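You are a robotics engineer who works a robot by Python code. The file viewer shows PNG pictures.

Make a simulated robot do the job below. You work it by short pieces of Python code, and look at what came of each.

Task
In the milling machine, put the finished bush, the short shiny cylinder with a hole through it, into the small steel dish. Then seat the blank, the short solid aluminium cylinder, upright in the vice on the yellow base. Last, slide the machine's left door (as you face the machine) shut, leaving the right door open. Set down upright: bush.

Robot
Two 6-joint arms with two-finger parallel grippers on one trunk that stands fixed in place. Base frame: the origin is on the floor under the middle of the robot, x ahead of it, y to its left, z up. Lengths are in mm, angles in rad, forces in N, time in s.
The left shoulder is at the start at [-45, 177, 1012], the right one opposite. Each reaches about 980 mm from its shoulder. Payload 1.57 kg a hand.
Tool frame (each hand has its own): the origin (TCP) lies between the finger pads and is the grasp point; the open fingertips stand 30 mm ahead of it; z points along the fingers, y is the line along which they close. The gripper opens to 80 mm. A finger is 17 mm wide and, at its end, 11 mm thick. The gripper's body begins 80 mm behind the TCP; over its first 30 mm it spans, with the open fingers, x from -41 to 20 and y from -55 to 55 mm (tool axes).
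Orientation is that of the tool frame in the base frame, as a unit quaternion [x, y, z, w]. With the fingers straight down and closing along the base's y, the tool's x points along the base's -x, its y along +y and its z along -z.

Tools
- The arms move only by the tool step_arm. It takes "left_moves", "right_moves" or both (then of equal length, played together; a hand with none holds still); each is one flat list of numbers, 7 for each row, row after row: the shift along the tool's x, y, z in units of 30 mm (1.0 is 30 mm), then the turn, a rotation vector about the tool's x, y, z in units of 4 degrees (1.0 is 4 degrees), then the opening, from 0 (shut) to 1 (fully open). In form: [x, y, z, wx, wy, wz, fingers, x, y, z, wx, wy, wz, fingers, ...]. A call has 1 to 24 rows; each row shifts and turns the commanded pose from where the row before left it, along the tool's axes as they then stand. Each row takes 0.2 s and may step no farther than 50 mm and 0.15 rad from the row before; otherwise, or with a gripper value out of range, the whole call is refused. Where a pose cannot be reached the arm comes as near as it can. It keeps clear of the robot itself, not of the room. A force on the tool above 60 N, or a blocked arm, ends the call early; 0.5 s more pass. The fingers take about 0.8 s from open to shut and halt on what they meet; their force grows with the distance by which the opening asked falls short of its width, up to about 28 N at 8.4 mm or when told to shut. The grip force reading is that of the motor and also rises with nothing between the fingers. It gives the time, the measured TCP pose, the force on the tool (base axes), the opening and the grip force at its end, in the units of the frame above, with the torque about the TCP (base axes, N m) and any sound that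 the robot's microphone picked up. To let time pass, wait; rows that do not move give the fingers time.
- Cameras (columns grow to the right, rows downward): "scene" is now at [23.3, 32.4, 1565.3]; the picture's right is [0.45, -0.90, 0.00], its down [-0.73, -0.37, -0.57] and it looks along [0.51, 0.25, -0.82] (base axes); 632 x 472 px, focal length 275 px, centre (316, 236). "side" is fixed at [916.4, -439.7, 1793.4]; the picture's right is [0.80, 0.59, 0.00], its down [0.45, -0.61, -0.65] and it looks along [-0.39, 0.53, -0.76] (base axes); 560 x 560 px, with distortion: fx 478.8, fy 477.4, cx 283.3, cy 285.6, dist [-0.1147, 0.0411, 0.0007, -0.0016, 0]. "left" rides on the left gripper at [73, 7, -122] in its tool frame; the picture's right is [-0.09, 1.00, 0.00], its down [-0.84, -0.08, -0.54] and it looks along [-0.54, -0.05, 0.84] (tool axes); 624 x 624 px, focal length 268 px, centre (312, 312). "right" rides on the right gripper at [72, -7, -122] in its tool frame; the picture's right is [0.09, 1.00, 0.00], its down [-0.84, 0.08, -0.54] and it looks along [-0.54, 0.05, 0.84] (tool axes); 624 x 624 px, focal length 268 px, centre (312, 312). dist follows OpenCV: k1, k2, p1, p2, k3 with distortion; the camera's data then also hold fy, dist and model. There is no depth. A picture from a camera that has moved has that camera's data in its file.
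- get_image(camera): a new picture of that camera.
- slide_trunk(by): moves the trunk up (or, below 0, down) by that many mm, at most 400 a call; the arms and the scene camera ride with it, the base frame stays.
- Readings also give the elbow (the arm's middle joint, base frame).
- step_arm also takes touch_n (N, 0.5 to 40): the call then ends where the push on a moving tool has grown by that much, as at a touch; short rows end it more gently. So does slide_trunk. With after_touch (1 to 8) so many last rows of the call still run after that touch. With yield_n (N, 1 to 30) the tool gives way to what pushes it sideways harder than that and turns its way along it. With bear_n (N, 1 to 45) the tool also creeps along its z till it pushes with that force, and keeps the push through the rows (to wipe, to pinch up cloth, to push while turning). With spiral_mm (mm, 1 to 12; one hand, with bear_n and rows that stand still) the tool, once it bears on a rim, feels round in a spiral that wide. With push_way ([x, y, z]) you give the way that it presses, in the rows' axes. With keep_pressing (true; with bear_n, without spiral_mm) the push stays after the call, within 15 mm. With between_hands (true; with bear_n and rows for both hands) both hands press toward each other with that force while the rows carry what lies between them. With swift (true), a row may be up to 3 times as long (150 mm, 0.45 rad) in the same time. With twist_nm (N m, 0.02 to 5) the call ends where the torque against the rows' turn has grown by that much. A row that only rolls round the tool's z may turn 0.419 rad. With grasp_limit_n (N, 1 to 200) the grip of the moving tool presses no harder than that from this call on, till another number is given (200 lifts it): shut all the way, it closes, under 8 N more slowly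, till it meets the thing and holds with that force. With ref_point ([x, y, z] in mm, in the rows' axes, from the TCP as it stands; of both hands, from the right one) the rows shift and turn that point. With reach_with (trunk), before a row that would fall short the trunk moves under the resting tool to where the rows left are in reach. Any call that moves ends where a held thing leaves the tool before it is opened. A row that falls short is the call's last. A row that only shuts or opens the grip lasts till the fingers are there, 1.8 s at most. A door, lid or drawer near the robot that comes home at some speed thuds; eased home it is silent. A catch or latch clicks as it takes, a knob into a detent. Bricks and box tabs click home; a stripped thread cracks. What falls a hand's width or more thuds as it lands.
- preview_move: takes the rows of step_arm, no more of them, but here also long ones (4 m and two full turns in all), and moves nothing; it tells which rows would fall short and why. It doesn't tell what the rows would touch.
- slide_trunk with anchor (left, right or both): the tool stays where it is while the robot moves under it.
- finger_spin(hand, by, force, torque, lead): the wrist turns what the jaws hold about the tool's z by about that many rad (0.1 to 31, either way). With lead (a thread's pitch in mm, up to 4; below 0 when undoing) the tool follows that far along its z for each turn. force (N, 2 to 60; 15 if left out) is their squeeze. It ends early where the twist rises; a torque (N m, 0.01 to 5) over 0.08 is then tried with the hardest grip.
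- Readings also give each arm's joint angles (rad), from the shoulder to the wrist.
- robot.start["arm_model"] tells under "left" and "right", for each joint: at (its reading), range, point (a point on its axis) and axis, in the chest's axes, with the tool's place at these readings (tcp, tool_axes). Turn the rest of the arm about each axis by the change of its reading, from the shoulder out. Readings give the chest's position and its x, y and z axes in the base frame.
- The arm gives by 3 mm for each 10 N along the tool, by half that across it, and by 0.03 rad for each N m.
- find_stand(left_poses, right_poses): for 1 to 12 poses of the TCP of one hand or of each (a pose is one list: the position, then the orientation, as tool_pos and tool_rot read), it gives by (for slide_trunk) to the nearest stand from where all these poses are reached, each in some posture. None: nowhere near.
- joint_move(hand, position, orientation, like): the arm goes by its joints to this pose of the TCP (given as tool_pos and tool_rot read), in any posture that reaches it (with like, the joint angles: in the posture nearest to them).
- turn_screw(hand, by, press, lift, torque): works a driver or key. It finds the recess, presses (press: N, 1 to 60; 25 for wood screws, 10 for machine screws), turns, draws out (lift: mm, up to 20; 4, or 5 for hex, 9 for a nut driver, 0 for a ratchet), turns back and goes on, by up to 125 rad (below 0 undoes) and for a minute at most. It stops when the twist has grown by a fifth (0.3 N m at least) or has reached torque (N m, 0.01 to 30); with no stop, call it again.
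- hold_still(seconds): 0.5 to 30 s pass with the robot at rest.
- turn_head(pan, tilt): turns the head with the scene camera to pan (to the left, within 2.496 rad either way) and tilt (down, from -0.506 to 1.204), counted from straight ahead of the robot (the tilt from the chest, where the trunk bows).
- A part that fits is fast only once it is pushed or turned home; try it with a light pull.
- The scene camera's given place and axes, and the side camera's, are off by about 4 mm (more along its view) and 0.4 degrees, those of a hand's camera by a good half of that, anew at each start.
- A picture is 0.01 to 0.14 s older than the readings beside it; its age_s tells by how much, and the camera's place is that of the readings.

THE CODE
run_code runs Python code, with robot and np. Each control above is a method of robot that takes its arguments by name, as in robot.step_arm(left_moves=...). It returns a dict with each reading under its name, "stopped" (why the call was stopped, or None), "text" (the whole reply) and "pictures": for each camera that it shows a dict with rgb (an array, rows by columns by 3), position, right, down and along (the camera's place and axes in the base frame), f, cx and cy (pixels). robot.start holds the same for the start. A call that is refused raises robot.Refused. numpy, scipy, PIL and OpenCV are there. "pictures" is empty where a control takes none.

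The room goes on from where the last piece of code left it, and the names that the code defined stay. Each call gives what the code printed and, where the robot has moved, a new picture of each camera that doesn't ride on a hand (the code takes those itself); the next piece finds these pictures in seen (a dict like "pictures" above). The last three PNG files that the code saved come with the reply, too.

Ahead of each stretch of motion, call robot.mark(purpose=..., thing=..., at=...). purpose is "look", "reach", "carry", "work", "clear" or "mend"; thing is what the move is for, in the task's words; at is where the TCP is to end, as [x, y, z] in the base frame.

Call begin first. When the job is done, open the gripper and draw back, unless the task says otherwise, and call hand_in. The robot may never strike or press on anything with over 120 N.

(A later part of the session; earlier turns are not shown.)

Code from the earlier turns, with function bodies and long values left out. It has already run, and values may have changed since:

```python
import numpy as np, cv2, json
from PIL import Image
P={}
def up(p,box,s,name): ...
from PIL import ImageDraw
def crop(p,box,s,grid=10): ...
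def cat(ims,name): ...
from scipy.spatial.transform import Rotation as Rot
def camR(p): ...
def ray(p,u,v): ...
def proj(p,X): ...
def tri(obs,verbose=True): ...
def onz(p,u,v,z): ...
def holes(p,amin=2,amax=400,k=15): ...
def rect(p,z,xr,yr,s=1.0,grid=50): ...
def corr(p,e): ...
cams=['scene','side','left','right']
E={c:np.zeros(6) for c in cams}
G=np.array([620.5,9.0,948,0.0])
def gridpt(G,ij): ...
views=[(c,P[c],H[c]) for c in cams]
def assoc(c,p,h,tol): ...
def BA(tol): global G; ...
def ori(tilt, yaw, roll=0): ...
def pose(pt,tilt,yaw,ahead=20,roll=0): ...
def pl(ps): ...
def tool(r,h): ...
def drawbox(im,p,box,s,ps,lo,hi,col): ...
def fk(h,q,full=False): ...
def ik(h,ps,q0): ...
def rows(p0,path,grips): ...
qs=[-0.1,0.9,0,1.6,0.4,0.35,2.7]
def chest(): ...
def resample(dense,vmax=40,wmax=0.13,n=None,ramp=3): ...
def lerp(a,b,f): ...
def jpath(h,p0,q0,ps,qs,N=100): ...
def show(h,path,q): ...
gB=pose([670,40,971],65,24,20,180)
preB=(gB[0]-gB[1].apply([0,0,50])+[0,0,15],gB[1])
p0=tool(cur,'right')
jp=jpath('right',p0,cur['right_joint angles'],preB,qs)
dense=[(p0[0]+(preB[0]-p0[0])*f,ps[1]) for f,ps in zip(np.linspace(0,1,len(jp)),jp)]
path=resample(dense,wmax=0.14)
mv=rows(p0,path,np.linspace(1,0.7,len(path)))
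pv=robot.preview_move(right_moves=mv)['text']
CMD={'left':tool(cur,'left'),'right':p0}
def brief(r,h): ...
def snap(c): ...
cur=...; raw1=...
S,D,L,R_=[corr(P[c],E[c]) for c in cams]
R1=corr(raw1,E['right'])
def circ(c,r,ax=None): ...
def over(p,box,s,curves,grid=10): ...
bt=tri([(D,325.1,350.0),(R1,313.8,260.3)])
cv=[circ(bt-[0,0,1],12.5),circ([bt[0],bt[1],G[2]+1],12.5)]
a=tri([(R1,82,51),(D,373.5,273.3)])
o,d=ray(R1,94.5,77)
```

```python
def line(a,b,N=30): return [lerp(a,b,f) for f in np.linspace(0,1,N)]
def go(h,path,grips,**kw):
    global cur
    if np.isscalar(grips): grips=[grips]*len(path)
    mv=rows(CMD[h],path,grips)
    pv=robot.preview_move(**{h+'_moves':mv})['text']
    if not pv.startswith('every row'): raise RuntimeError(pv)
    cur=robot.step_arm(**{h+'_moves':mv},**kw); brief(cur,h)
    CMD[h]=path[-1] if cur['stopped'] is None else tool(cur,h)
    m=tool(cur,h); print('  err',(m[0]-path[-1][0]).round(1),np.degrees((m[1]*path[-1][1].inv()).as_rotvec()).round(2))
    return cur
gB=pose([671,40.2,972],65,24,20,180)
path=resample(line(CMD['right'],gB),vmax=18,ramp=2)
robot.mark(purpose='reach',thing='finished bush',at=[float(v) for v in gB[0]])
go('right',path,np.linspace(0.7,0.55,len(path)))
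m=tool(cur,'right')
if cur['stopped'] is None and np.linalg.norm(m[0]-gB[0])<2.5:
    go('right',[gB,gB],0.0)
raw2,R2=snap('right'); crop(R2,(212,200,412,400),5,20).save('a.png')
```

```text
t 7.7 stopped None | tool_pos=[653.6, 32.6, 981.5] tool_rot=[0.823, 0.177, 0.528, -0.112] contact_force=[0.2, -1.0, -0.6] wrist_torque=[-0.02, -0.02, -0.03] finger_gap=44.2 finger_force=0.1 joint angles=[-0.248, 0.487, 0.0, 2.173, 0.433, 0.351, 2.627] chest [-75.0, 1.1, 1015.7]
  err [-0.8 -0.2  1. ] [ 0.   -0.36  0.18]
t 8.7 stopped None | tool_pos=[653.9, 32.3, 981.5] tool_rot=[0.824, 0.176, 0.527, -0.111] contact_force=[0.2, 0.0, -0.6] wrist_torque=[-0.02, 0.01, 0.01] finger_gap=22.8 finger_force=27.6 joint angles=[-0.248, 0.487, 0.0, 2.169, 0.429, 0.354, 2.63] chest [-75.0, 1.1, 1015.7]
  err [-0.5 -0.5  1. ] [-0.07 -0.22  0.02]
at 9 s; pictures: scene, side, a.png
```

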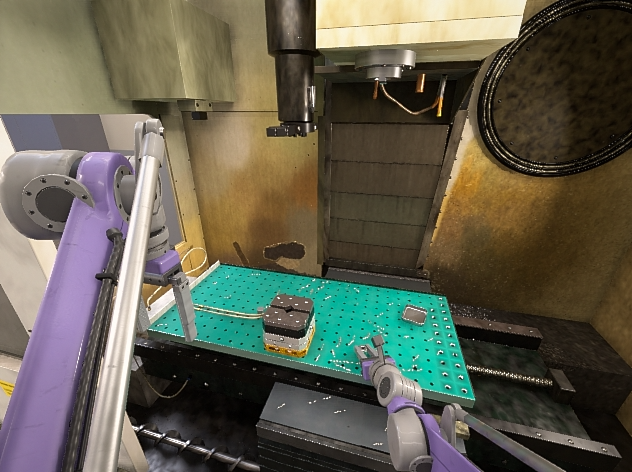

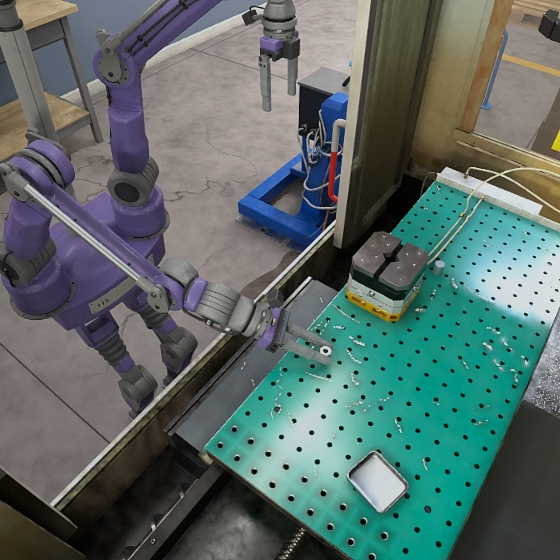

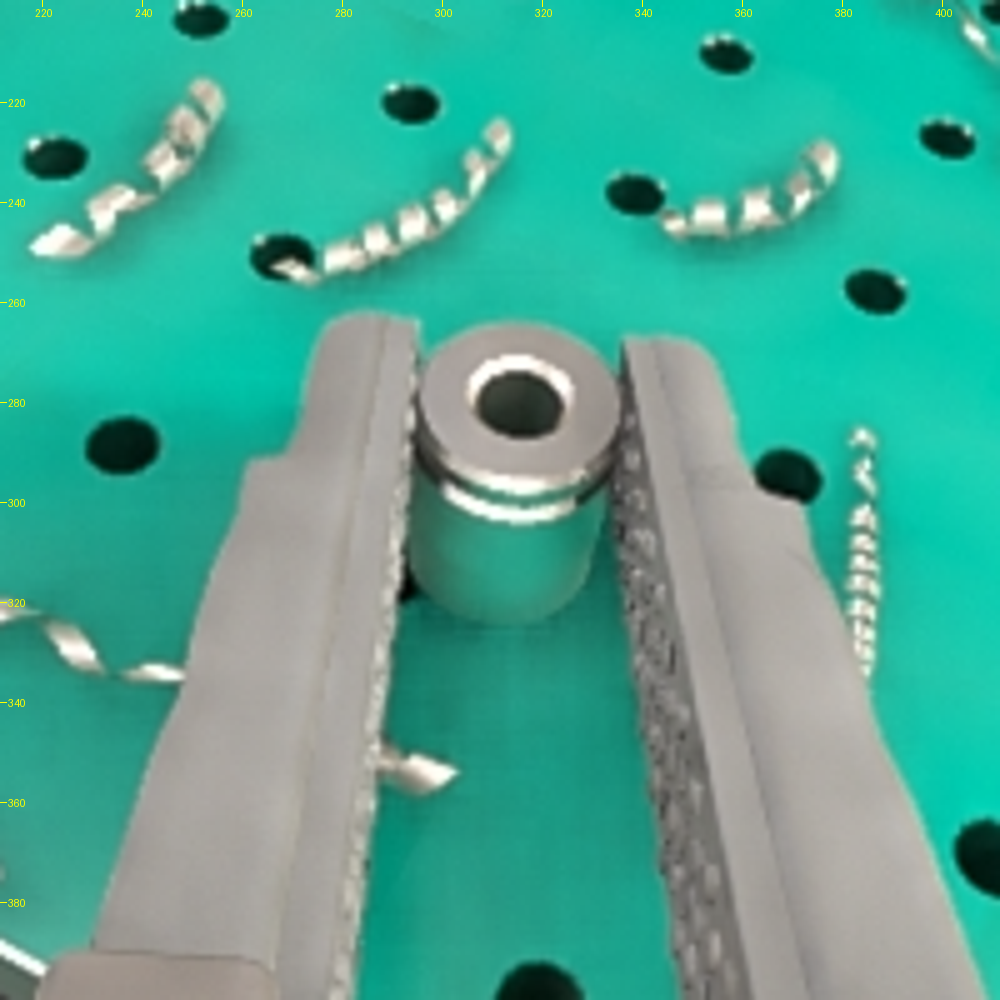

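```python
def bez(pts,Ra,Rb,N=120,rs=(0.1,0.85)):
    from math import comb
    pts=np.array(pts,float); n=len(pts)-1; out=[]
    for t in np.linspace(0,1,N):
        p=sum(comb(n,i)*t**i*(1-t)**(n-i)*pts[i] for i in range(n+1))
        f=np.clip((t-rs[0])/(rs[1]-rs[0]),0,1); f=f*f*(3-2*f)
        out.append((p,Ra*Rot.from_rotvec((Ra.inv()*Rb).as_rotvec()*f)))
    return out
dB=pose([884,-121.5,972+10],65,8,20,180)
Z=np.array([0,0,1.])
dense=bez([gB[0],gB[0]+50*Z,gB[0]+50*Z,dB[0]+42*Z,dB[0]+42*Z,dB[0]],gB[1],dB[1])
path=resample(dense,vmax=28,ramp=3)
show('right',path,cur['right_joint angles'])
robot.mark(purpose='carry',thing='finished bush',at=[float(v) for v in dB[0]-9*Z])
go('right',path,0.0)
raw3,R3=snap('right'); crop(R3,(192,180,432,420),4,20).save('a.png')
```

```text
[655.  33. 989.] tip [679.  44. 976.] [-0.25  0.47  0.    2.15  0.42  0.36  2.64] 0.0
[ 658.   30. 1005.] tip [683.  41. 993.] [-0.24  0.45  0.    2.1   0.43  0.36  2.63] 0.0
[ 676.   17. 1018.] tip [ 701.   27. 1006.] [-0.22  0.46  0.    2.04  0.42  0.35  2.65] 0.0
[ 696.    2. 1024.] tip [ 721.   12. 1011.] [-0.2   0.49  0.    2.    0.41  0.35  2.67] 0.0
[ 717.  -13. 1026.] tip [ 742.   -4. 1014.] [-0.18  0.52  0.    1.96  0.39  0.35  2.69] 0.0
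[ 737.  -29. 1028.] tip [ 763.  -21. 1015.] [-0.15  0.56  0.    1.92  0.37  0.34  2.71] 0.0
[ 758.  -44. 1029.] tip [ 784.  -37. 1016.] [-0.13  0.61  0.    1.88  0.36  0.34  2.73] 0.0
[ 779.  -59. 1029.] tip [ 805.  -53. 1016.] [-0.11  0.66  0.    1.84  0.34  0.34  2.76] 0.0
[ 800.  -75. 1028.] tip [ 826.  -69. 1015.] [-0.09  0.72  0.    1.8   0.31  0.33  2.78] 0.0
[ 820.  -90. 1026.] tip [ 847.  -85. 1014.] [-0.08  0.78  0.    1.75  0.29  0.33  2.81] 0.0
[ 841. -105. 1023.] tip [ 868. -101. 1010.] [-0.06  0.85  0.    1.69  0.27  0.33  2.84] 0.0
[ 860. -120. 1014.] tip [ 887. -116. 1001.] [-0.04  0.93  0.    1.64  0.27  0.33  2.84] 0.0
[ 866. -124.  999.] tip [ 893. -120.  986.] [-0.04  0.97  0.    1.65  0.29  0.33  2.82] 0.0
[ 866. -124.  990.] tip [ 893. -120.  978.] [-0.04  0.98  0.    1.67  0.29  0.33  2.82] 0.0
t 12.0 stopped None | tool_pos=[867.1, -126.3, 992.3] tool_rot=[0.84, 0.058, 0.538, -0.038] contact_force=[-0.3, 0.1, -0.7] wrist_torque=[0.04, -0.01, 0.01] finger_gap=22.8 finger_force=27.8 joint angles=[-0.035, 0.983, 0.0, 1.669, 0.288, 0.325, 2.822] chest [-74.9, 1.1, 1015.7]
  err [ 1.  -2.3  1.8] [ 0.12 -0.27 -0.05]
at 12 s; pictures: scene, side, a.png
```

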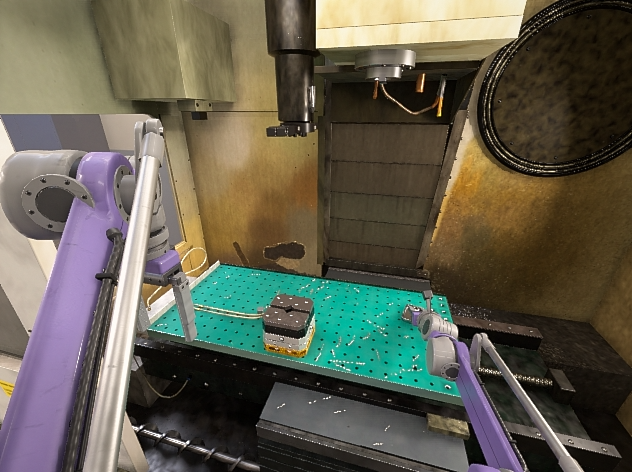

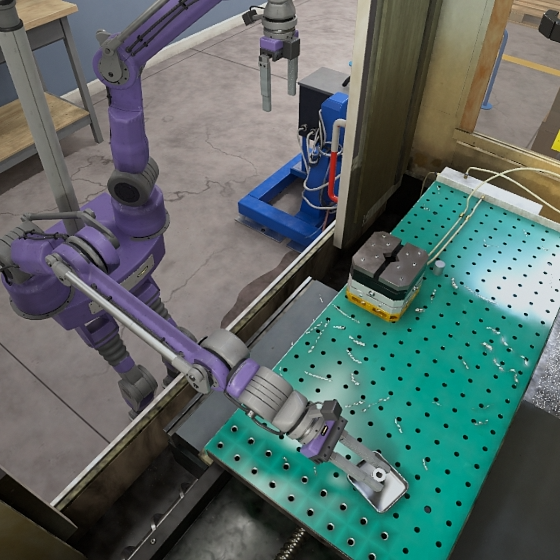

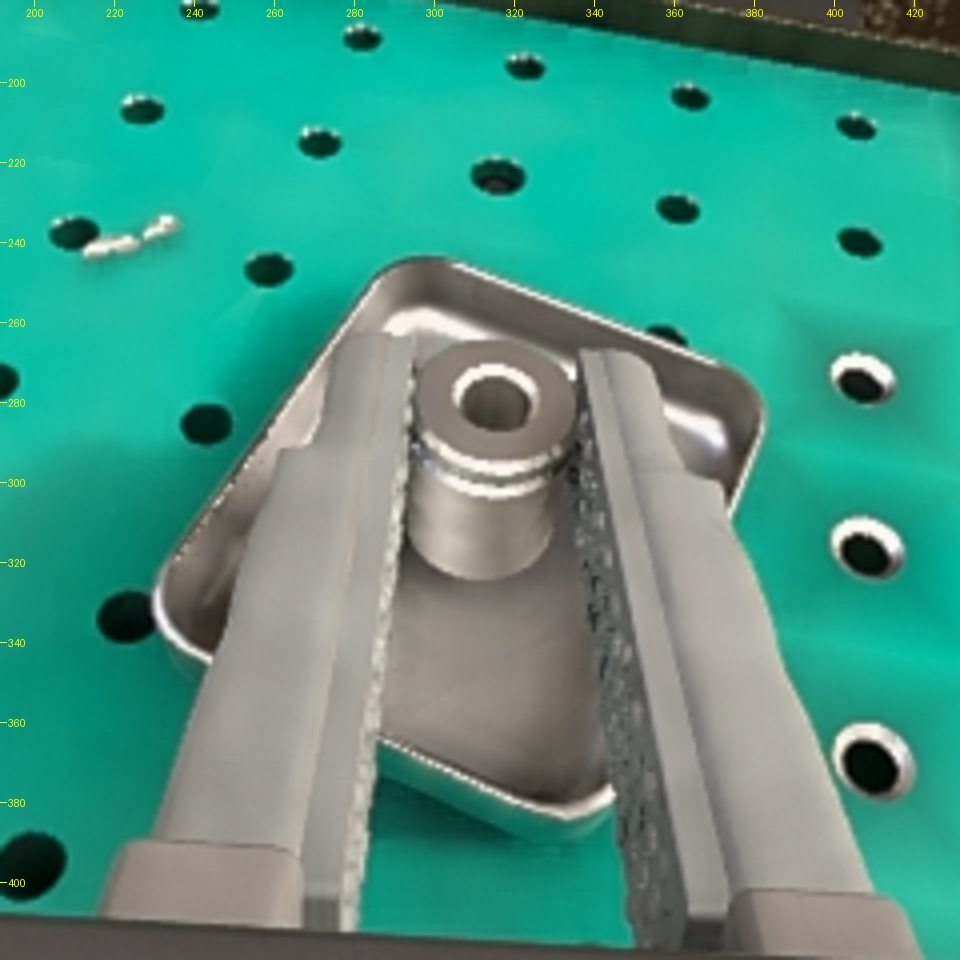

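```python
c0=CMD['right']
path=[(c0[0]-Z*d,c0[1]) for d in (3,6,8,9,10,11,12)]
go('right',path,0.0,touch_n=3)
raw3,R3=snap('right'); crop(R3,(192,180,432,420),4,20).save('a.png')
```

```text
t 13.3 stopped stopped in row 4 (right hand): the force on the tool changed by as much as was asked; the commanded pose now lies on the row's line, as far along as the tool got | tool_pos=[867.7, -123.3, 984.6] tool_rot=[0.84, 0.058, 0.538, -0.038] contact_force=[-0.2, 0.3, 0.6] wrist_torque=[-0.02, -0.01, -0.01] finger_gap=22.8 finger_force=27.8 joint angles=[-0.037, 0.988, 0.0, 1.684, 0.286, 0.325, 2.824] chest [-75.1, 1.1, 1015.7]
  err [1.6 0.7 6.1] [ 0.12 -0.27 -0.05]
at 13 s; pictures: scene, side, a.png
```

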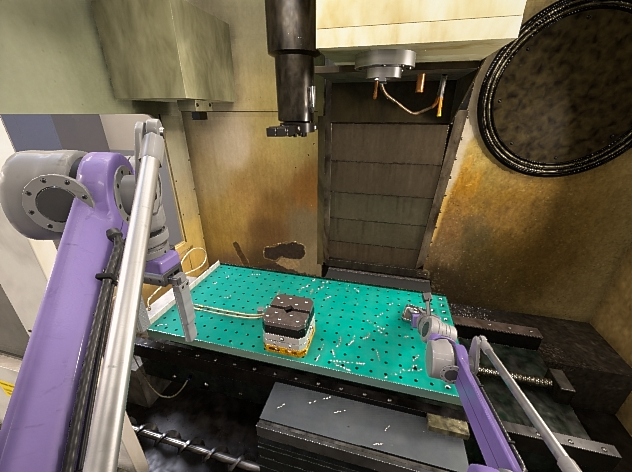

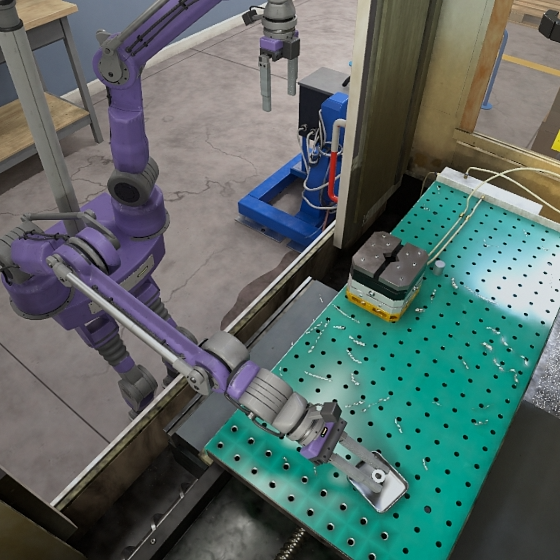

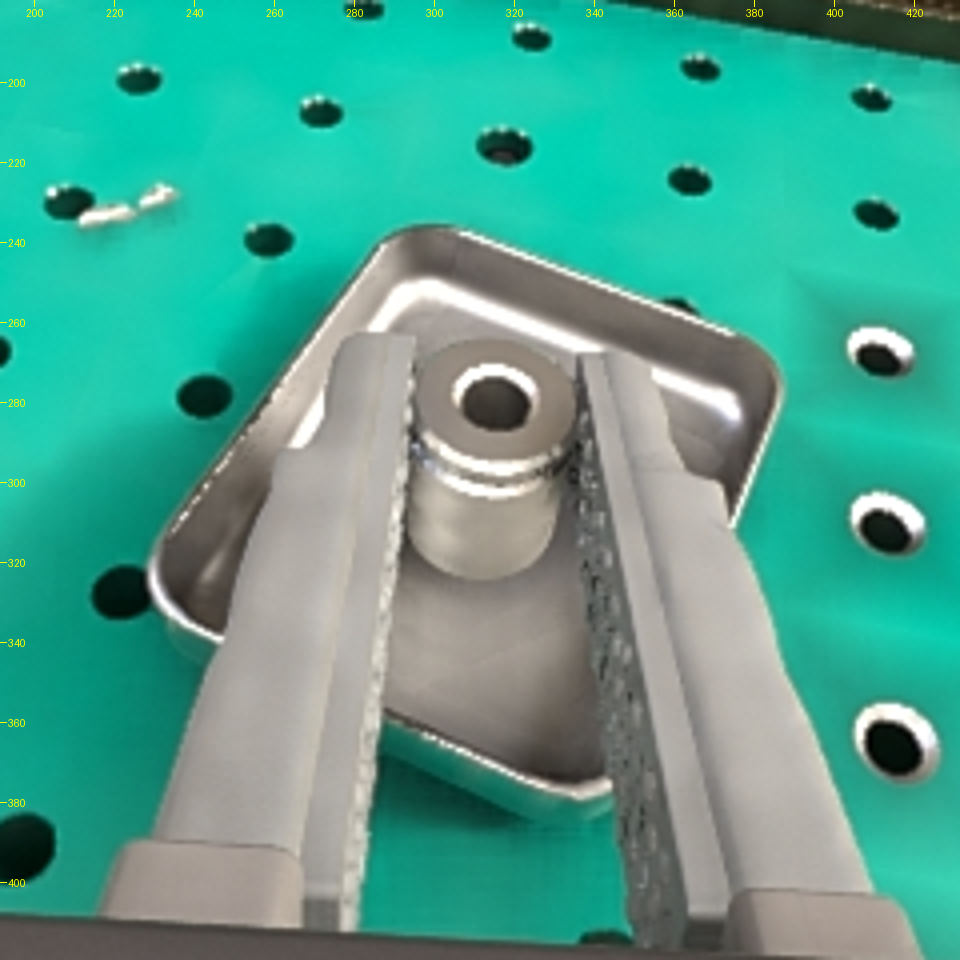

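```python
c1=(c0[0]-Z*7.7,c0[1]); CMD['right']=c1
for tgt in [([290,-170,1130],25,3),([290,-170,1150],15,3),([280,-180,1150],20,0)]:
    park=(np.array(tgt[0],float),ori(tgt[1],tgt[2]+15,180))
    print(ik('right',park,cur['right_joint angles']))
park=(np.array([285,-170,1140.]),ori(20,18,180))
zb=c1[1].apply([0,0,1])
dense=bez([c1[0],c1[0]+45*Z-25*zb,c1[0]+70*Z-90*zb,park[0]],c1[1],park[1],rs=(0.25,1))
path=resample(dense,vmax=45,ramp=4)
show('right',path,cur['right_joint angles'])
print(robot.preview_move(right_moves=rows(c1,path,[0.42]*len(path)))['text'])
```

```text
(array([ 0.10706299, -0.63030849,  0.        ,  1.35404269,  0.21366153,
        1.05451612,  2.65517256]), np.float64(2.6388210909850184e-13))
(array([ 0.04658646, -0.51608124,  0.        ,  1.30253937,  0.10391857,
        1.20343126,  2.75645406]), np.float64(9.39071099590416e-14))
(array([ 0.10940199, -0.60136106,  0.        ,  1.28195876,  0.15179789,
        1.1248629 ,  2.73020641]), np.float64(1.7850559376462707e-13))
[ 861. -125.  993.] tip [ 888. -121.  980.] [-0.03  0.96  0.    1.69  0.29  0.33  2.81] 0.0
[ 849. -126. 1011.] tip [ 876. -122.  998.] [-0.03  0.89  0.    1.69  0.3   0.33  2.81] 0.0
[ 824. -129. 1033.] tip [ 851. -125. 1020.] [-0.03  0.78  0.    1.72  0.3   0.34  2.81] 0.0
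[ 785. -133. 1053.] tip [ 810. -129. 1037.] [-0.02  0.65  0.    1.7   0.27  0.45  2.81] 0.0
[ 743. -136. 1067.] tip [ 766. -132. 1049.] [-0.02  0.54  0.    1.66  0.24  0.57  2.82] 0.0
[ 700. -140. 1079.] tip [ 721. -135. 1058.] [-0.01  0.44  0.    1.62  0.21  0.68  2.82] 0.0
[ 657. -143. 1089.] tip [ 676. -139. 1066.] [-0.01  0.34  0.    1.6   0.19  0.78  2.81] 0.0
[ 614. -146. 1097.] tip [ 630. -142. 1073.] [-0.    0.25  0.    1.58  0.17  0.87  2.81] 0.0
[ 570. -150. 1105.] tip [ 585. -146. 1079.] [0.   0.15 0.   1.56 0.16 0.93 2.8 ] 0.0
[ 527. -153. 1111.] tip [ 540. -149. 1085.] [0.01 0.05 0.   1.54 0.15 0.99 2.79] 0.0
[ 483. -156. 1117.] tip [ 495. -153. 1090.] [ 0.01 -0.05  0.    1.53  0.14  1.04  2.78] 0.0
[ 439. -159. 1123.] tip [ 450. -156. 1095.] [ 0.02 -0.16  0.    1.5   0.14  1.07  2.77] 0.0
[ 395. -162. 1128.] tip [ 405. -159. 1100.] [ 0.03 -0.28  0.    1.47  0.14  1.1   2.76] 0.0
[ 351. -165. 1133.] tip [ 361. -162. 1105.] [ 0.04 -0.4   0.    1.42  0.14  1.11  2.75] 0.0
[ 318. -168. 1137.] tip [ 328. -165. 1109.] [ 0.06 -0.49  0.    1.37  0.15  1.12  2.73] 0.0
[ 296. -169. 1139.] tip [ 306. -166. 1111.] [ 0.07 -0.56  0.    1.34  0.15  1.13  2.72] 0.0
[ 285. -170. 1140.] tip [ 295. -167. 1112.] [ 0.08 -0.59  0.    1.32  0.15  1.13  2.71] 0.0
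every row is in reach
at 13 s; pictures: scene, side
```

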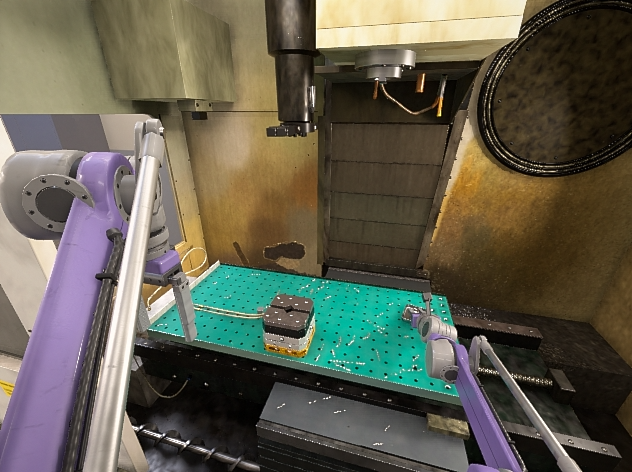

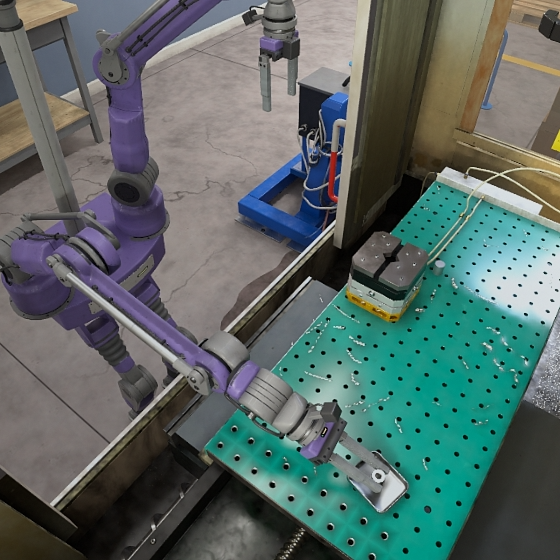

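```python
robot.mark(purpose='clear',thing='finished bush',at=[float(v) for v in park[0]])
go('right',[c1],0.44)
if cur['stopped'] is None and cur['right_finger_gap']>32:
    g=[0.44]*3+list(np.linspace(0.44,1,len(path)-3))
    go('right',path,g)
_,D1=snap('side'); _,S1=snap('scene')
cat([crop(D1,(335,440,420,520),8),crop(S1,(390,295,440,335),12)],'a.png')
```

```text
t 14.1 stopped None | tool_pos=[867.7, -123.3, 984.6] tool_rot=[0.84, 0.058, 0.538, -0.038] contact_force=[0.2, -0.5, -0.1] wrist_torque=[0.0, 0.02, -0.02] finger_gap=34.9 finger_force=0.0 joint angles=[-0.037, 0.988, 0.0, 1.686, 0.286, 0.325, 2.824] chest [-75.0, 1.1, 1015.7]
  err [1.6 0.7 1.8] [ 0.12 -0.27 -0.05]
t 18.0 stopped None | tool_pos=[284.5, -168.4, 1140.2] tool_rot=[0.973, 0.152, 0.174, -0.024] contact_force=[-1.0, 0.0, -0.3] wrist_torque=[0.02, 0.02, 0.04] finger_gap=79.9 finger_force=0.1 joint angles=[0.065, -0.595, 0.0, 1.319, 0.145, 1.119, 2.726] chest [-75.0, 1.1, 1015.7]
  err [-0.5  1.6  0.2] [-0.27 -0.32 -0.3 ]
at 18 s; pictures: scene, side, a.png
```

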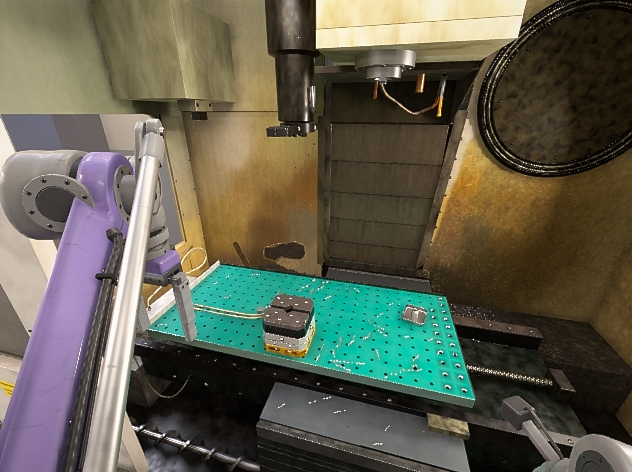

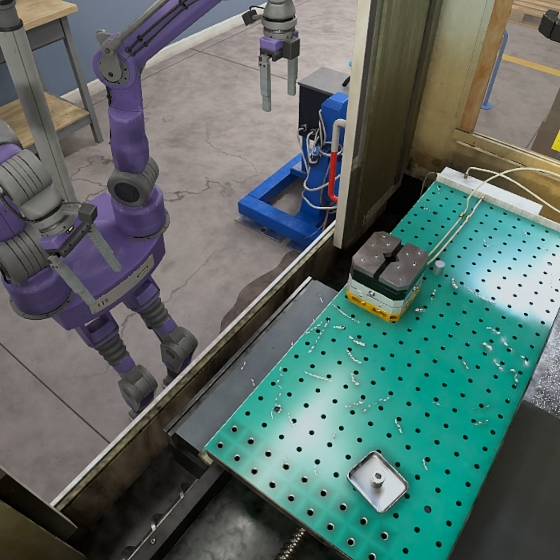

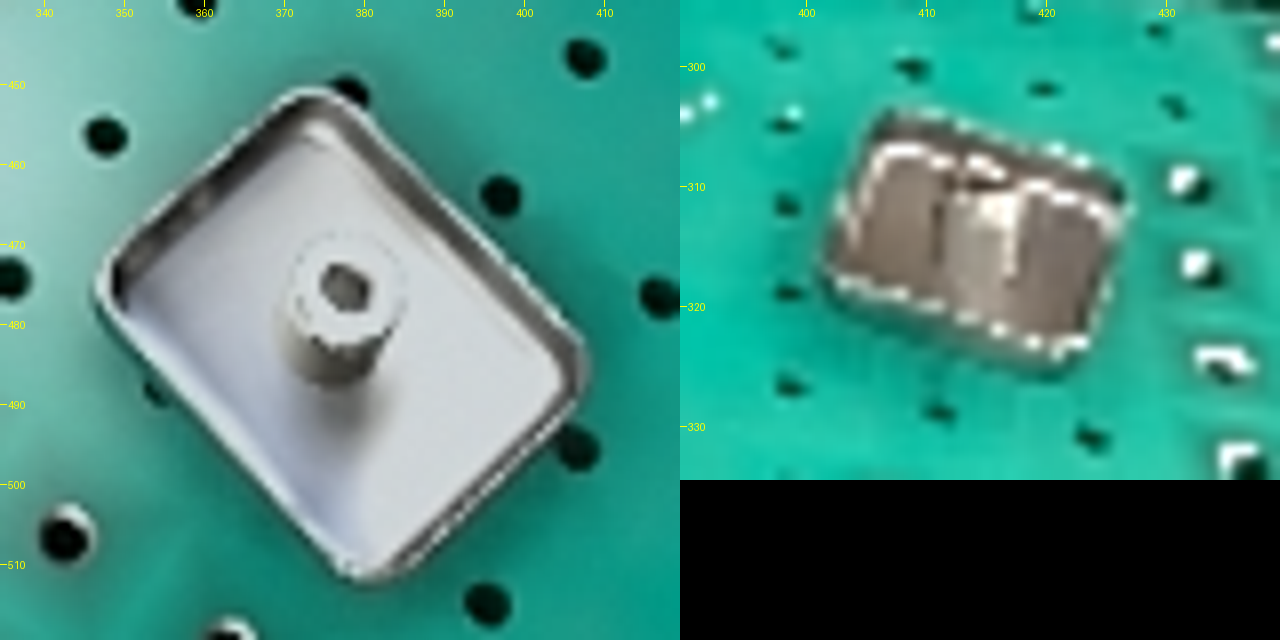

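```python
def onpoly(p,u,v,p2,poly):
    o,d=ray(p,u,v); ts=np.arange(300,900,0.5); X=o+ts[:,None]*d; uv=proj(p2,X)
    poly=np.array(poly,float); Q=np.concatenate([np.linspace(a,b,100) for a,b in zip(poly[:-1],poly[1:])])
    dd=np.linalg.norm(uv[:,None]-Q[None],axis=2).min(1); k=dd.argmin(); return X[k].round(1),dd[k].round(1)
for u,v in [(328,376.3),(340,372.5),(350,368.5),(362,366),(374,364.5)]: print('near',onpoly(L,u,v,D,[(420,263),(428,255),(436,245.5),(459,217)]))
for u,v in [(328,380),(340,376.7),(350,373),(362,371),(374,370.3)]: print('far',onpoly(L,u,v,D,[(419,268.5),(427,263),(433,258),(459,227)]))
blank=tri([(D,439.6,263.3),(S,314,137.3),(L,350.8,383)])
print(onz(L,253,377,1067.5),onz(L,319,374,1067.5),onz(L,310,368.5,1067.5),onz(L,321,402,1067.5))
ql=[0.25,0.8,0,1.5,0,0.8,0]
def gpose(top,tilt,yaw,depth=13.5,fwd=2.0):
    R=ori(tilt,yaw); h=np.array([np.cos(np.radians(yaw)),np.sin(np.radians(yaw)),0])
    corner=np.array(top,float)-depth*Z-fwd*h
    return corner-R.apply([8.5,0,30]),R
for t in (35,38,40,42,45):
  for y in (0,5,10):
    ps=gpose([757.5,407,980.7],t,y); up_=(ps[0]+[-15,0,110],ps[1])
    print(t,y,ps[0].round(),ik('left',ps,ql)[0].round(2),robot.find_stand(left_poses=[pl(ps)])['by'],robot.find_stand(left_poses=[pl((ps[0]+[0,0,50],ps[1]))])['by'],robot.find_stand(left_poses=[pl(up_)])['by'],'cam',(ps[0]+ps[1].apply([90,7,-111])).round())
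crop(S,(250,110,330,170),10).save('a.png')
```

```text
near (array([717.6, 352.6, 991.8]), np.float64(5.5))
near (array([719.4, 381.3, 980.7]), np.float64(0.1))
near (array([718.7, 406. , 970.6]), np.float64(0.0))
near (array([719.6, 435.4, 964.2]), np.float64(0.0))
near (array([720.2, 464.5, 961.3]), np.float64(0.0))
far (array([728.7, 351.9, 992.8]), np.float64(0.0))
far (array([731.5, 380.8, 982.5]), np.float64(0.0))
far (array([732.5, 405.7, 971.8]), np.float64(0.1))
far (array([734.6, 435.3, 965.8]), np.float64(0.1))
far (array([735.9, 464.4, 964.9]), np.float64(0.0))
[757.6 406.9 980.4] [[-0.2, 0.1], [0.2, -0.1], [0.3, -0.0]]
[ 626.05155797  209.49108401 1067.5       ] [ 629.74154817  336.40816719 1067.5       ] [ 613.73105823  320.68178413 1067.5       ] [ 711.28181069  334.37477044 1067.5       ]
35 0 [745. 407. 997.] [ 0.35  0.88  0.    1.49  0.3   0.89 -0.45] None None None cam [ 608.  414. 1036.]
35 5 [745. 406. 997.] [ 0.33  0.86  0.    1.5   0.22  0.87 -0.32] 0.0 None None cam [ 608.  401. 1036.]
35 10 [745. 405. 997.] [ 0.31  0.85  0.    1.51  0.14  0.85 -0.18] 0.0 None None cam [ 609.  388. 1036.]
38 0 [744. 407. 996.] [ 0.35  0.83  0.    1.55  0.33  0.84 -0.48] 0.0 None None cam [ 604.  414. 1028.]
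38 5 [744. 406. 996.] [ 0.33  0.81  0.    1.57  0.25  0.82 -0.34] 0.0 0.0 None cam [ 604.  401. 1028.]
38 10 [744. 405. 996.] [ 0.31  0.8   0.    1.58  0.16  0.8  -0.2 ] 0.0 0.0 None cam [ 606.  387. 1028.]
40 0 [743. 407. 996.] [ 0.35  0.81  0.    1.59  0.36  0.81 -0.5 ] 0.0 0.0 None cam [ 602.  414. 1023.]
40 5 [743. 406. 996.] [ 0.33  0.79  0.    1.61  0.27  0.78 -0.35] 0.0 0.0 0.0 cam [ 602.  400. 1023.]
40 10 [743. 404. 996.] [ 0.31  0.78  0.    1.61  0.17  0.76 -0.2 ] 0.0 0.0 0.0 cam [ 604.  387. 1023.]
42 0 [742. 407. 995.] [ 0.36  0.78  0.    1.63  0.38  0.78 -0.52] 0.0 0.0 0.0 cam [ 601.  414. 1017.]
42 5 [742. 406. 995.] [ 0.34  0.77  0.    1.64  0.29  0.75 -0.37] 0.0 0.0 0.0 cam [ 601.  400. 1017.]
42 10 [742. 404. 995.] [ 0.32  0.76  0.    1.65  0.18  0.73 -0.21] 0.0 0.0 0.0 cam [ 602.  387. 1017.]
45 0 [740. 407. 994.] [ 0.36  0.76  0.    1.68  0.43  0.74 -0.55] 0.0 0.0 0.0 cam [ 598.  414. 1009.]
45 5 [740. 406. 994.] [ 0.34  0.74  0.    1.69  0.32  0.7  -0.4 ] 0.0 0.0 0.0 cam [ 598.  400. 1009.]
45 10 [741. 404. 994.] [ 0.32  0.73  0.    1.7   0.2   0.68 -0.23] 0.0 0.0 0.0 cam [ 599.  386. 1009.]
at 18 s; pictures: scene, side, a.png
```

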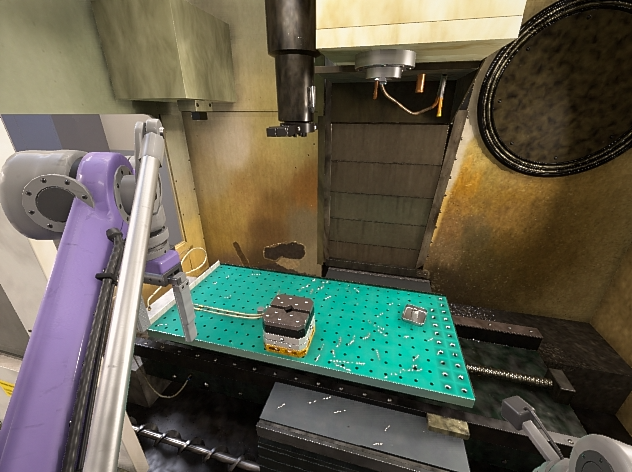

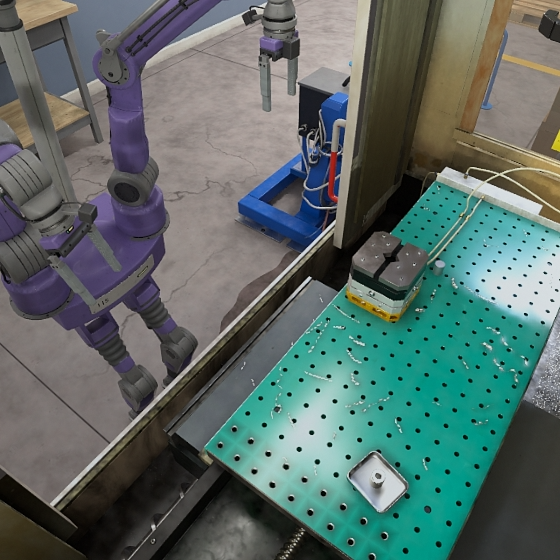

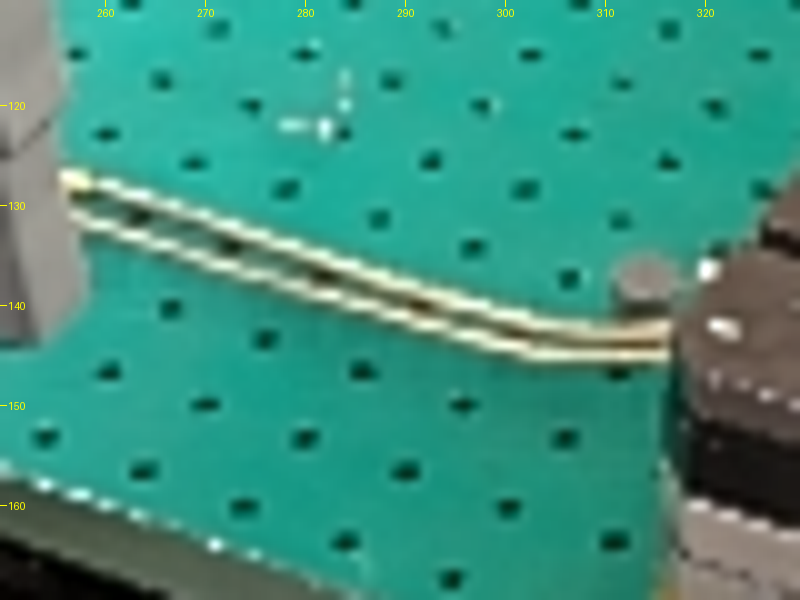

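```python
gL=gpose([757.6,407,980.7],40,5,13.5,1.0)
preL=(gL[0]-gL[1].apply([0,0,45])+8*Z,gL[1])
CMD['left']=tool(cur,'left'); p0=CMD['left']
dense=bez([p0[0],preL[0]-gL[1].apply([0,0,90]),preL[0]],p0[1],preL[1],rs=(0,0.8))
path=resample(dense,vmax=42,ramp=3)
show('left',path,cur['left_joint angles'])
robot.mark(purpose='reach',thing='blank',at=[float(v) for v in gL[0]])
go('left',path,np.clip(np.linspace(1,0.35,len(path)),0.5,1))
rawL1,L1=snap('left'); Image.fromarray(L1['rgb']).resize((1248,1248),Image.BICUBIC).save('a.png')
```

```text
[ 338.  350. 1299.] tip [ 338.  350. 1269.] [ 0.5   0.07  0.    0.85  0.06  1.46 -0.5 ] 0.0
[ 361.  353. 1286.] tip [ 361.  353. 1256.] [ 0.48  0.11  0.    0.89  0.06  1.45 -0.48] 0.0
[ 394.  358. 1265.] tip [ 395.  358. 1235.] [ 0.46  0.16  0.    0.95  0.07  1.43 -0.46] 0.0
[ 428.  363. 1245.] tip [ 430.  363. 1215.] [ 0.44  0.21  0.    1.01  0.08  1.39 -0.44] 0.0
[ 461.  368. 1224.] tip [ 465.  368. 1194.] [ 0.42  0.25  0.    1.07  0.1   1.33 -0.42] 0.0
[ 494.  373. 1203.] tip [ 500.  374. 1173.] [ 0.41  0.28  0.    1.13  0.13  1.27 -0.41] 0.0
[ 527.  378. 1181.] tip [ 536.  379. 1152.] [ 0.41  0.31  0.    1.21  0.15  1.19 -0.4 ] 0.0
[ 560.  383. 1159.] tip [ 571.  384. 1132.] [ 0.4   0.33  0.    1.29  0.19  1.09 -0.4 ] 0.0
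[ 593.  387. 1137.] tip [ 607.  388. 1111.] [ 0.39  0.36  0.    1.37  0.22  1.   -0.4 ] 0.0
[ 625.  392. 1114.] tip [ 641.  393. 1089.] [ 0.38  0.4   0.    1.46  0.26  0.9  -0.4 ] 0.0
[ 656.  396. 1091.] tip [ 675.  398. 1067.] [ 0.37  0.46  0.    1.53  0.29  0.82 -0.4 ] 0.0
[ 687.  400. 1066.] tip [ 706.  402. 1043.] [ 0.36  0.56  0.    1.56  0.29  0.79 -0.39] 0.0
[ 706.  402. 1048.] tip [ 725.  404. 1025.] [ 0.35  0.63  0.    1.57  0.28  0.79 -0.38] 0.0
[ 715.  403. 1038.] tip [ 734.  405. 1015.] [ 0.35  0.66  0.    1.57  0.28  0.79 -0.37] 0.0
t 21.2 stopped None | tool_pos=[715.2, 402.6, 1038.7] tool_rot=[-0.043, 0.939, 0.016, 0.341] contact_force=[-0.1, -0.4, 0.7] wrist_torque=[-0.02, -0.02, 0.02] finger_gap=39.8 finger_force=0.1 joint angles=[0.347, 0.667, 0.0, 1.567, 0.278, 0.789, -0.368] chest [-74.8, 1.1, 1015.7]
  err [ 0.1 -0.7  0.6] [0.03 0.08 0.26]
at 21 s; pictures: scene, side, a.png
```

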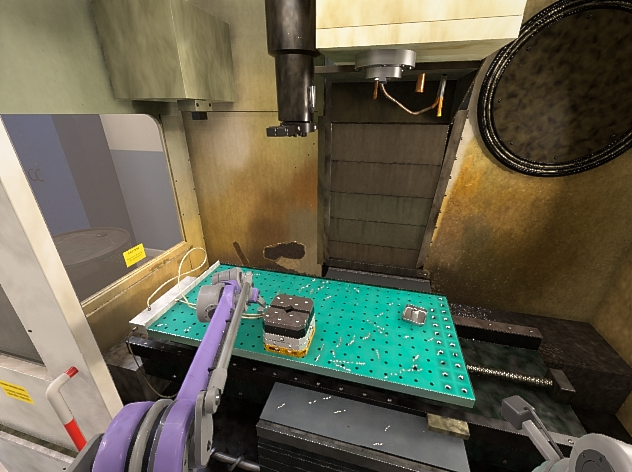

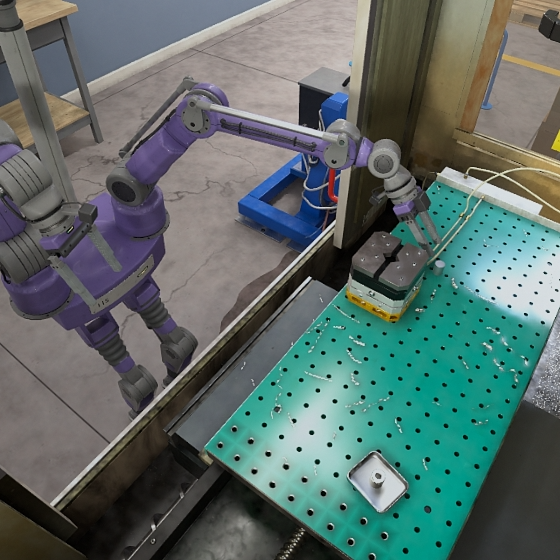

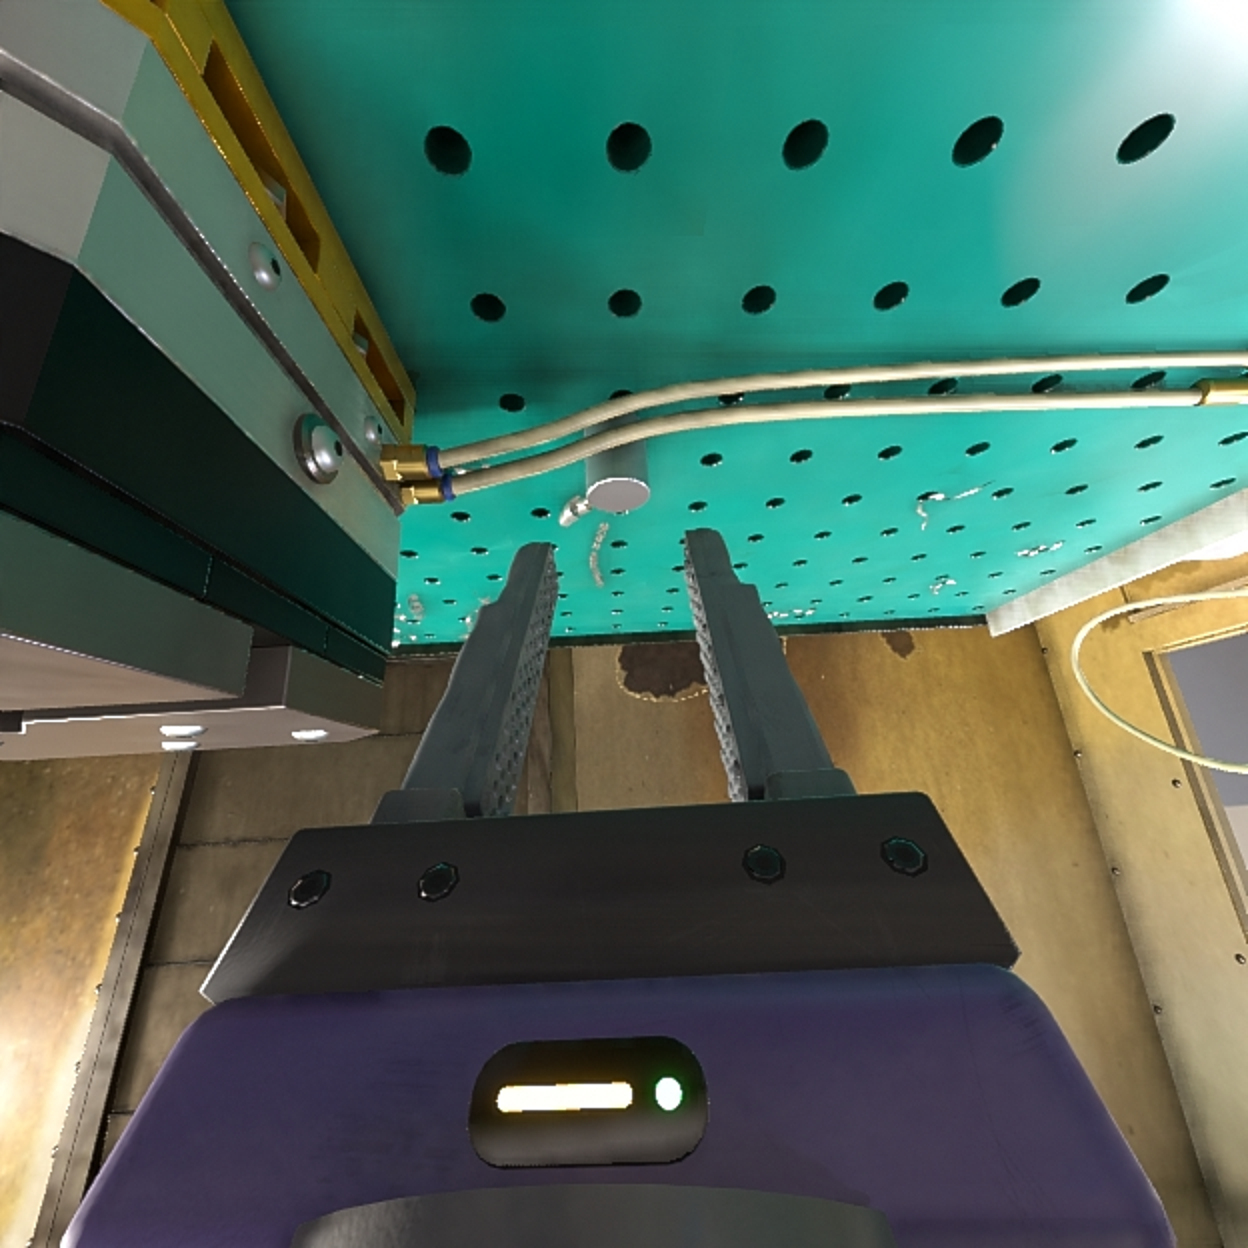

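```python
def holes2(q,maxd=420):
    out=[]
    for i in range(0,11):
        for j in range(-4,18):
            X=gridpt(G,np.array([[i,j]]))[0]
            if np.linalg.norm(X-q['position'])>maxd or (X-q['position'])@q['along']<30: continue
            uv=proj(q,X)[0]
            if not(15<uv[0]<609 and 15<uv[1]<609): continue
            a=np.arange(-11,11.01,0.25); XX,YY=np.meshgrid(a,a,indexing='ij')
            m=proj(q,X+np.c_[XX.ravel(),YY.ravel(),0*XX.ravel()]).astype(np.float32)
            im=cv2.remap(q['rgb'],m[:,0].reshape(XX.shape),m[:,1].reshape(XX.shape),cv2.INTER_LINEAR).astype(float)
            ring=np.hypot(XX,YY)>9.5; g=im[...,1]; bg=np.median(g[ring])
            if (im[...,1]-im[...,0])[ring].min()<30 or g[ring].std()>0.1*bg: continue
            mask=g<0.6*bg; A=mask.sum()/16
            if not 50<A<110: continue
            cx,cy=XX[mask].mean(),YY[mask].mean(); 
            if abs(XX[mask].std()/YY[mask].std()-1)>0.08: continue
            out.append(proj(q,X+[cx,cy,0])[0])
    return np.array(out)
hl=holes2(L1); print(len(hl))
views.append(('left',rawL1,hl))
views[4]=('right',raw1,holes2(corr(raw1,E['right'])))
BA(8);BA(3)
for c in cams: print(c,E[c][:3].round(1),np.degrees(E[c][3:]).round(2))
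S,D,L,R_=[corr(P[c],E[c]) for c in cams]; L1=corr(rawL1,E['left']); R1=corr(raw1,E['right'])
blank=tri([(D,439.6,263.3),(L,350.8,383),(L1,308.6,247)])
cv=[circ(blank-[0,0,.5],12),circ([blank[0],blank[1],G[2]],12)]
m=tool(cur,'left')
fb=lambda y0,y1:[m[0]+m[1].apply(np.array([[8.5,y0,-30],[8.5,y0,30],[8.5,y1,30],[8.5,y1,-30]])),m[0]+m[1].apply(np.array([[8.5,y0,30],[-8.5,y0,30],[-8.5,y0,-30]]))]
over(L1,(230,190,390,320),8,cv+fb(20,31)+fb(-20,-31)).save('a.png')
```

```text
23
G [6.207887e+02 1.011060e+01 9.500893e+02 1.000000e-04] [88, 115, 43, 54, 19, 73, 23] rms 0.11728093066311095 med 0.056271139006625503
G [6.207734e+02 1.010860e+01 9.500987e+02 1.000000e-04] [88, 115, 43, 54, 19, 72, 23] rms 0.11486192087391783 med 0.05607848250477332
scene [-1.7  0.5  0.4] [ 0.09 -0.06 -0.2 ]
side [ 0.7  0.1 -0.2] [ 0.08  0.05 -0.06]
left [ 2.   0.8 -4.8] [-0.2   0.03 -0.06]
right [-0.8  1.1  3.4] [ 0.31 -0.17  0.12]
[757.3 406.8 979.9] [[-0.1, 0.1], [0.2, 0.1], [-0.4, -0.0]]
at 21 s; pictures: a.png
```

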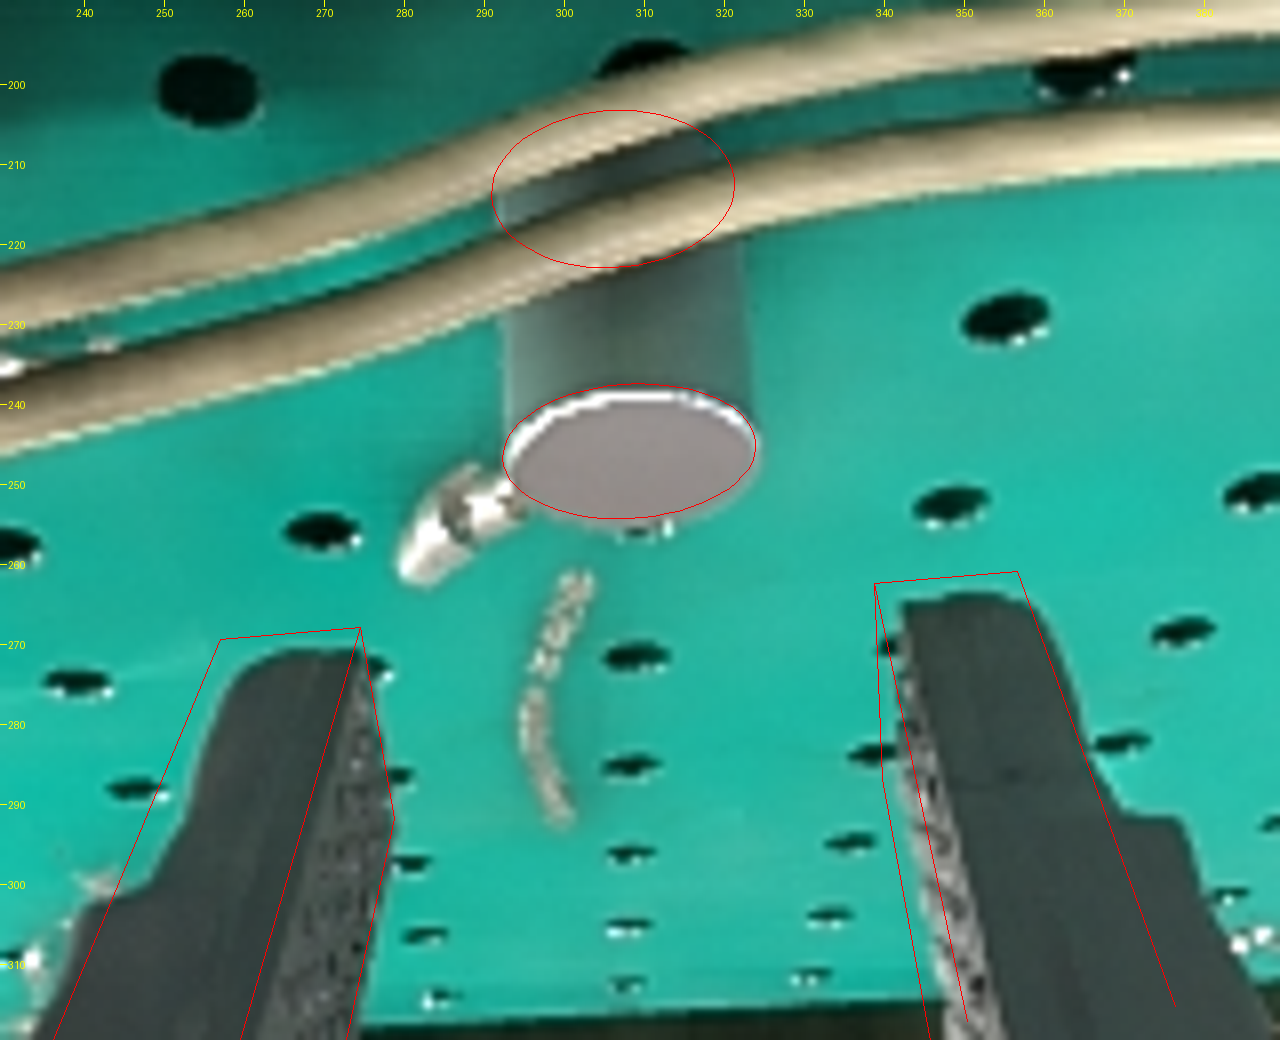

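```python
gL=gpose([757.3,406.6,980.0],40,5,13.5,1.0)
path=resample(line(CMD['left'],gL),vmax=16,ramp=2)
go('left',path,0.5)
m=tool(cur,'left')
rawL2,L2=snap('left')
if cur['stopped'] is None and np.linalg.norm(m[0]-gL[0])<2.5 and np.linalg.norm(cur['left_contact_force'])<2.5:
    go('left',[gL,gL],0.0)
rawL3,L3=snap('left'); mG=tool(cur,'left')
cat([over(L2,(250,220,370,330),6,cv),over(L3,(250,220,370,330),6,cv)],'a.png')
_,D1=snap('side'); over(D1,(405,225,465,285),12,cv).save('b.png')
```

```text
t 22.5 stopped None | tool_pos=[743.3, 404.5, 995.1] tool_rot=[-0.042, 0.939, 0.016, 0.341] contact_force=[0.8, 1.3, -0.7] wrist_torque=[0.01, 0.01, -0.01] finger_gap=39.8 finger_force=0.0 joint angles=[0.333, 0.791, 0.0, 1.604, 0.262, 0.785, -0.349] chest [-74.9, 1.1, 1015.7]
  err [-0.3 -0.9  0.2] [0.07 0.09 0.15]
t 23.7 stopped None | tool_pos=[743.2, 404.5, 995.3] tool_rot=[-0.042, 0.939, 0.016, 0.341] contact_force=[-0.3, -0.2, 0.1] wrist_torque=[0.03, 0.02, -0.02] finger_gap=22.4 finger_force=28.1 joint angles=[0.333, 0.791, 0.0, 1.604, 0.262, 0.785, -0.349] chest [-75.0, 1.1, 1015.7]
  err [-0.4 -0.9  0.4] [0.07 0.09 0.15]
at 24 s; pictures: scene, side, a.png, b.png
```

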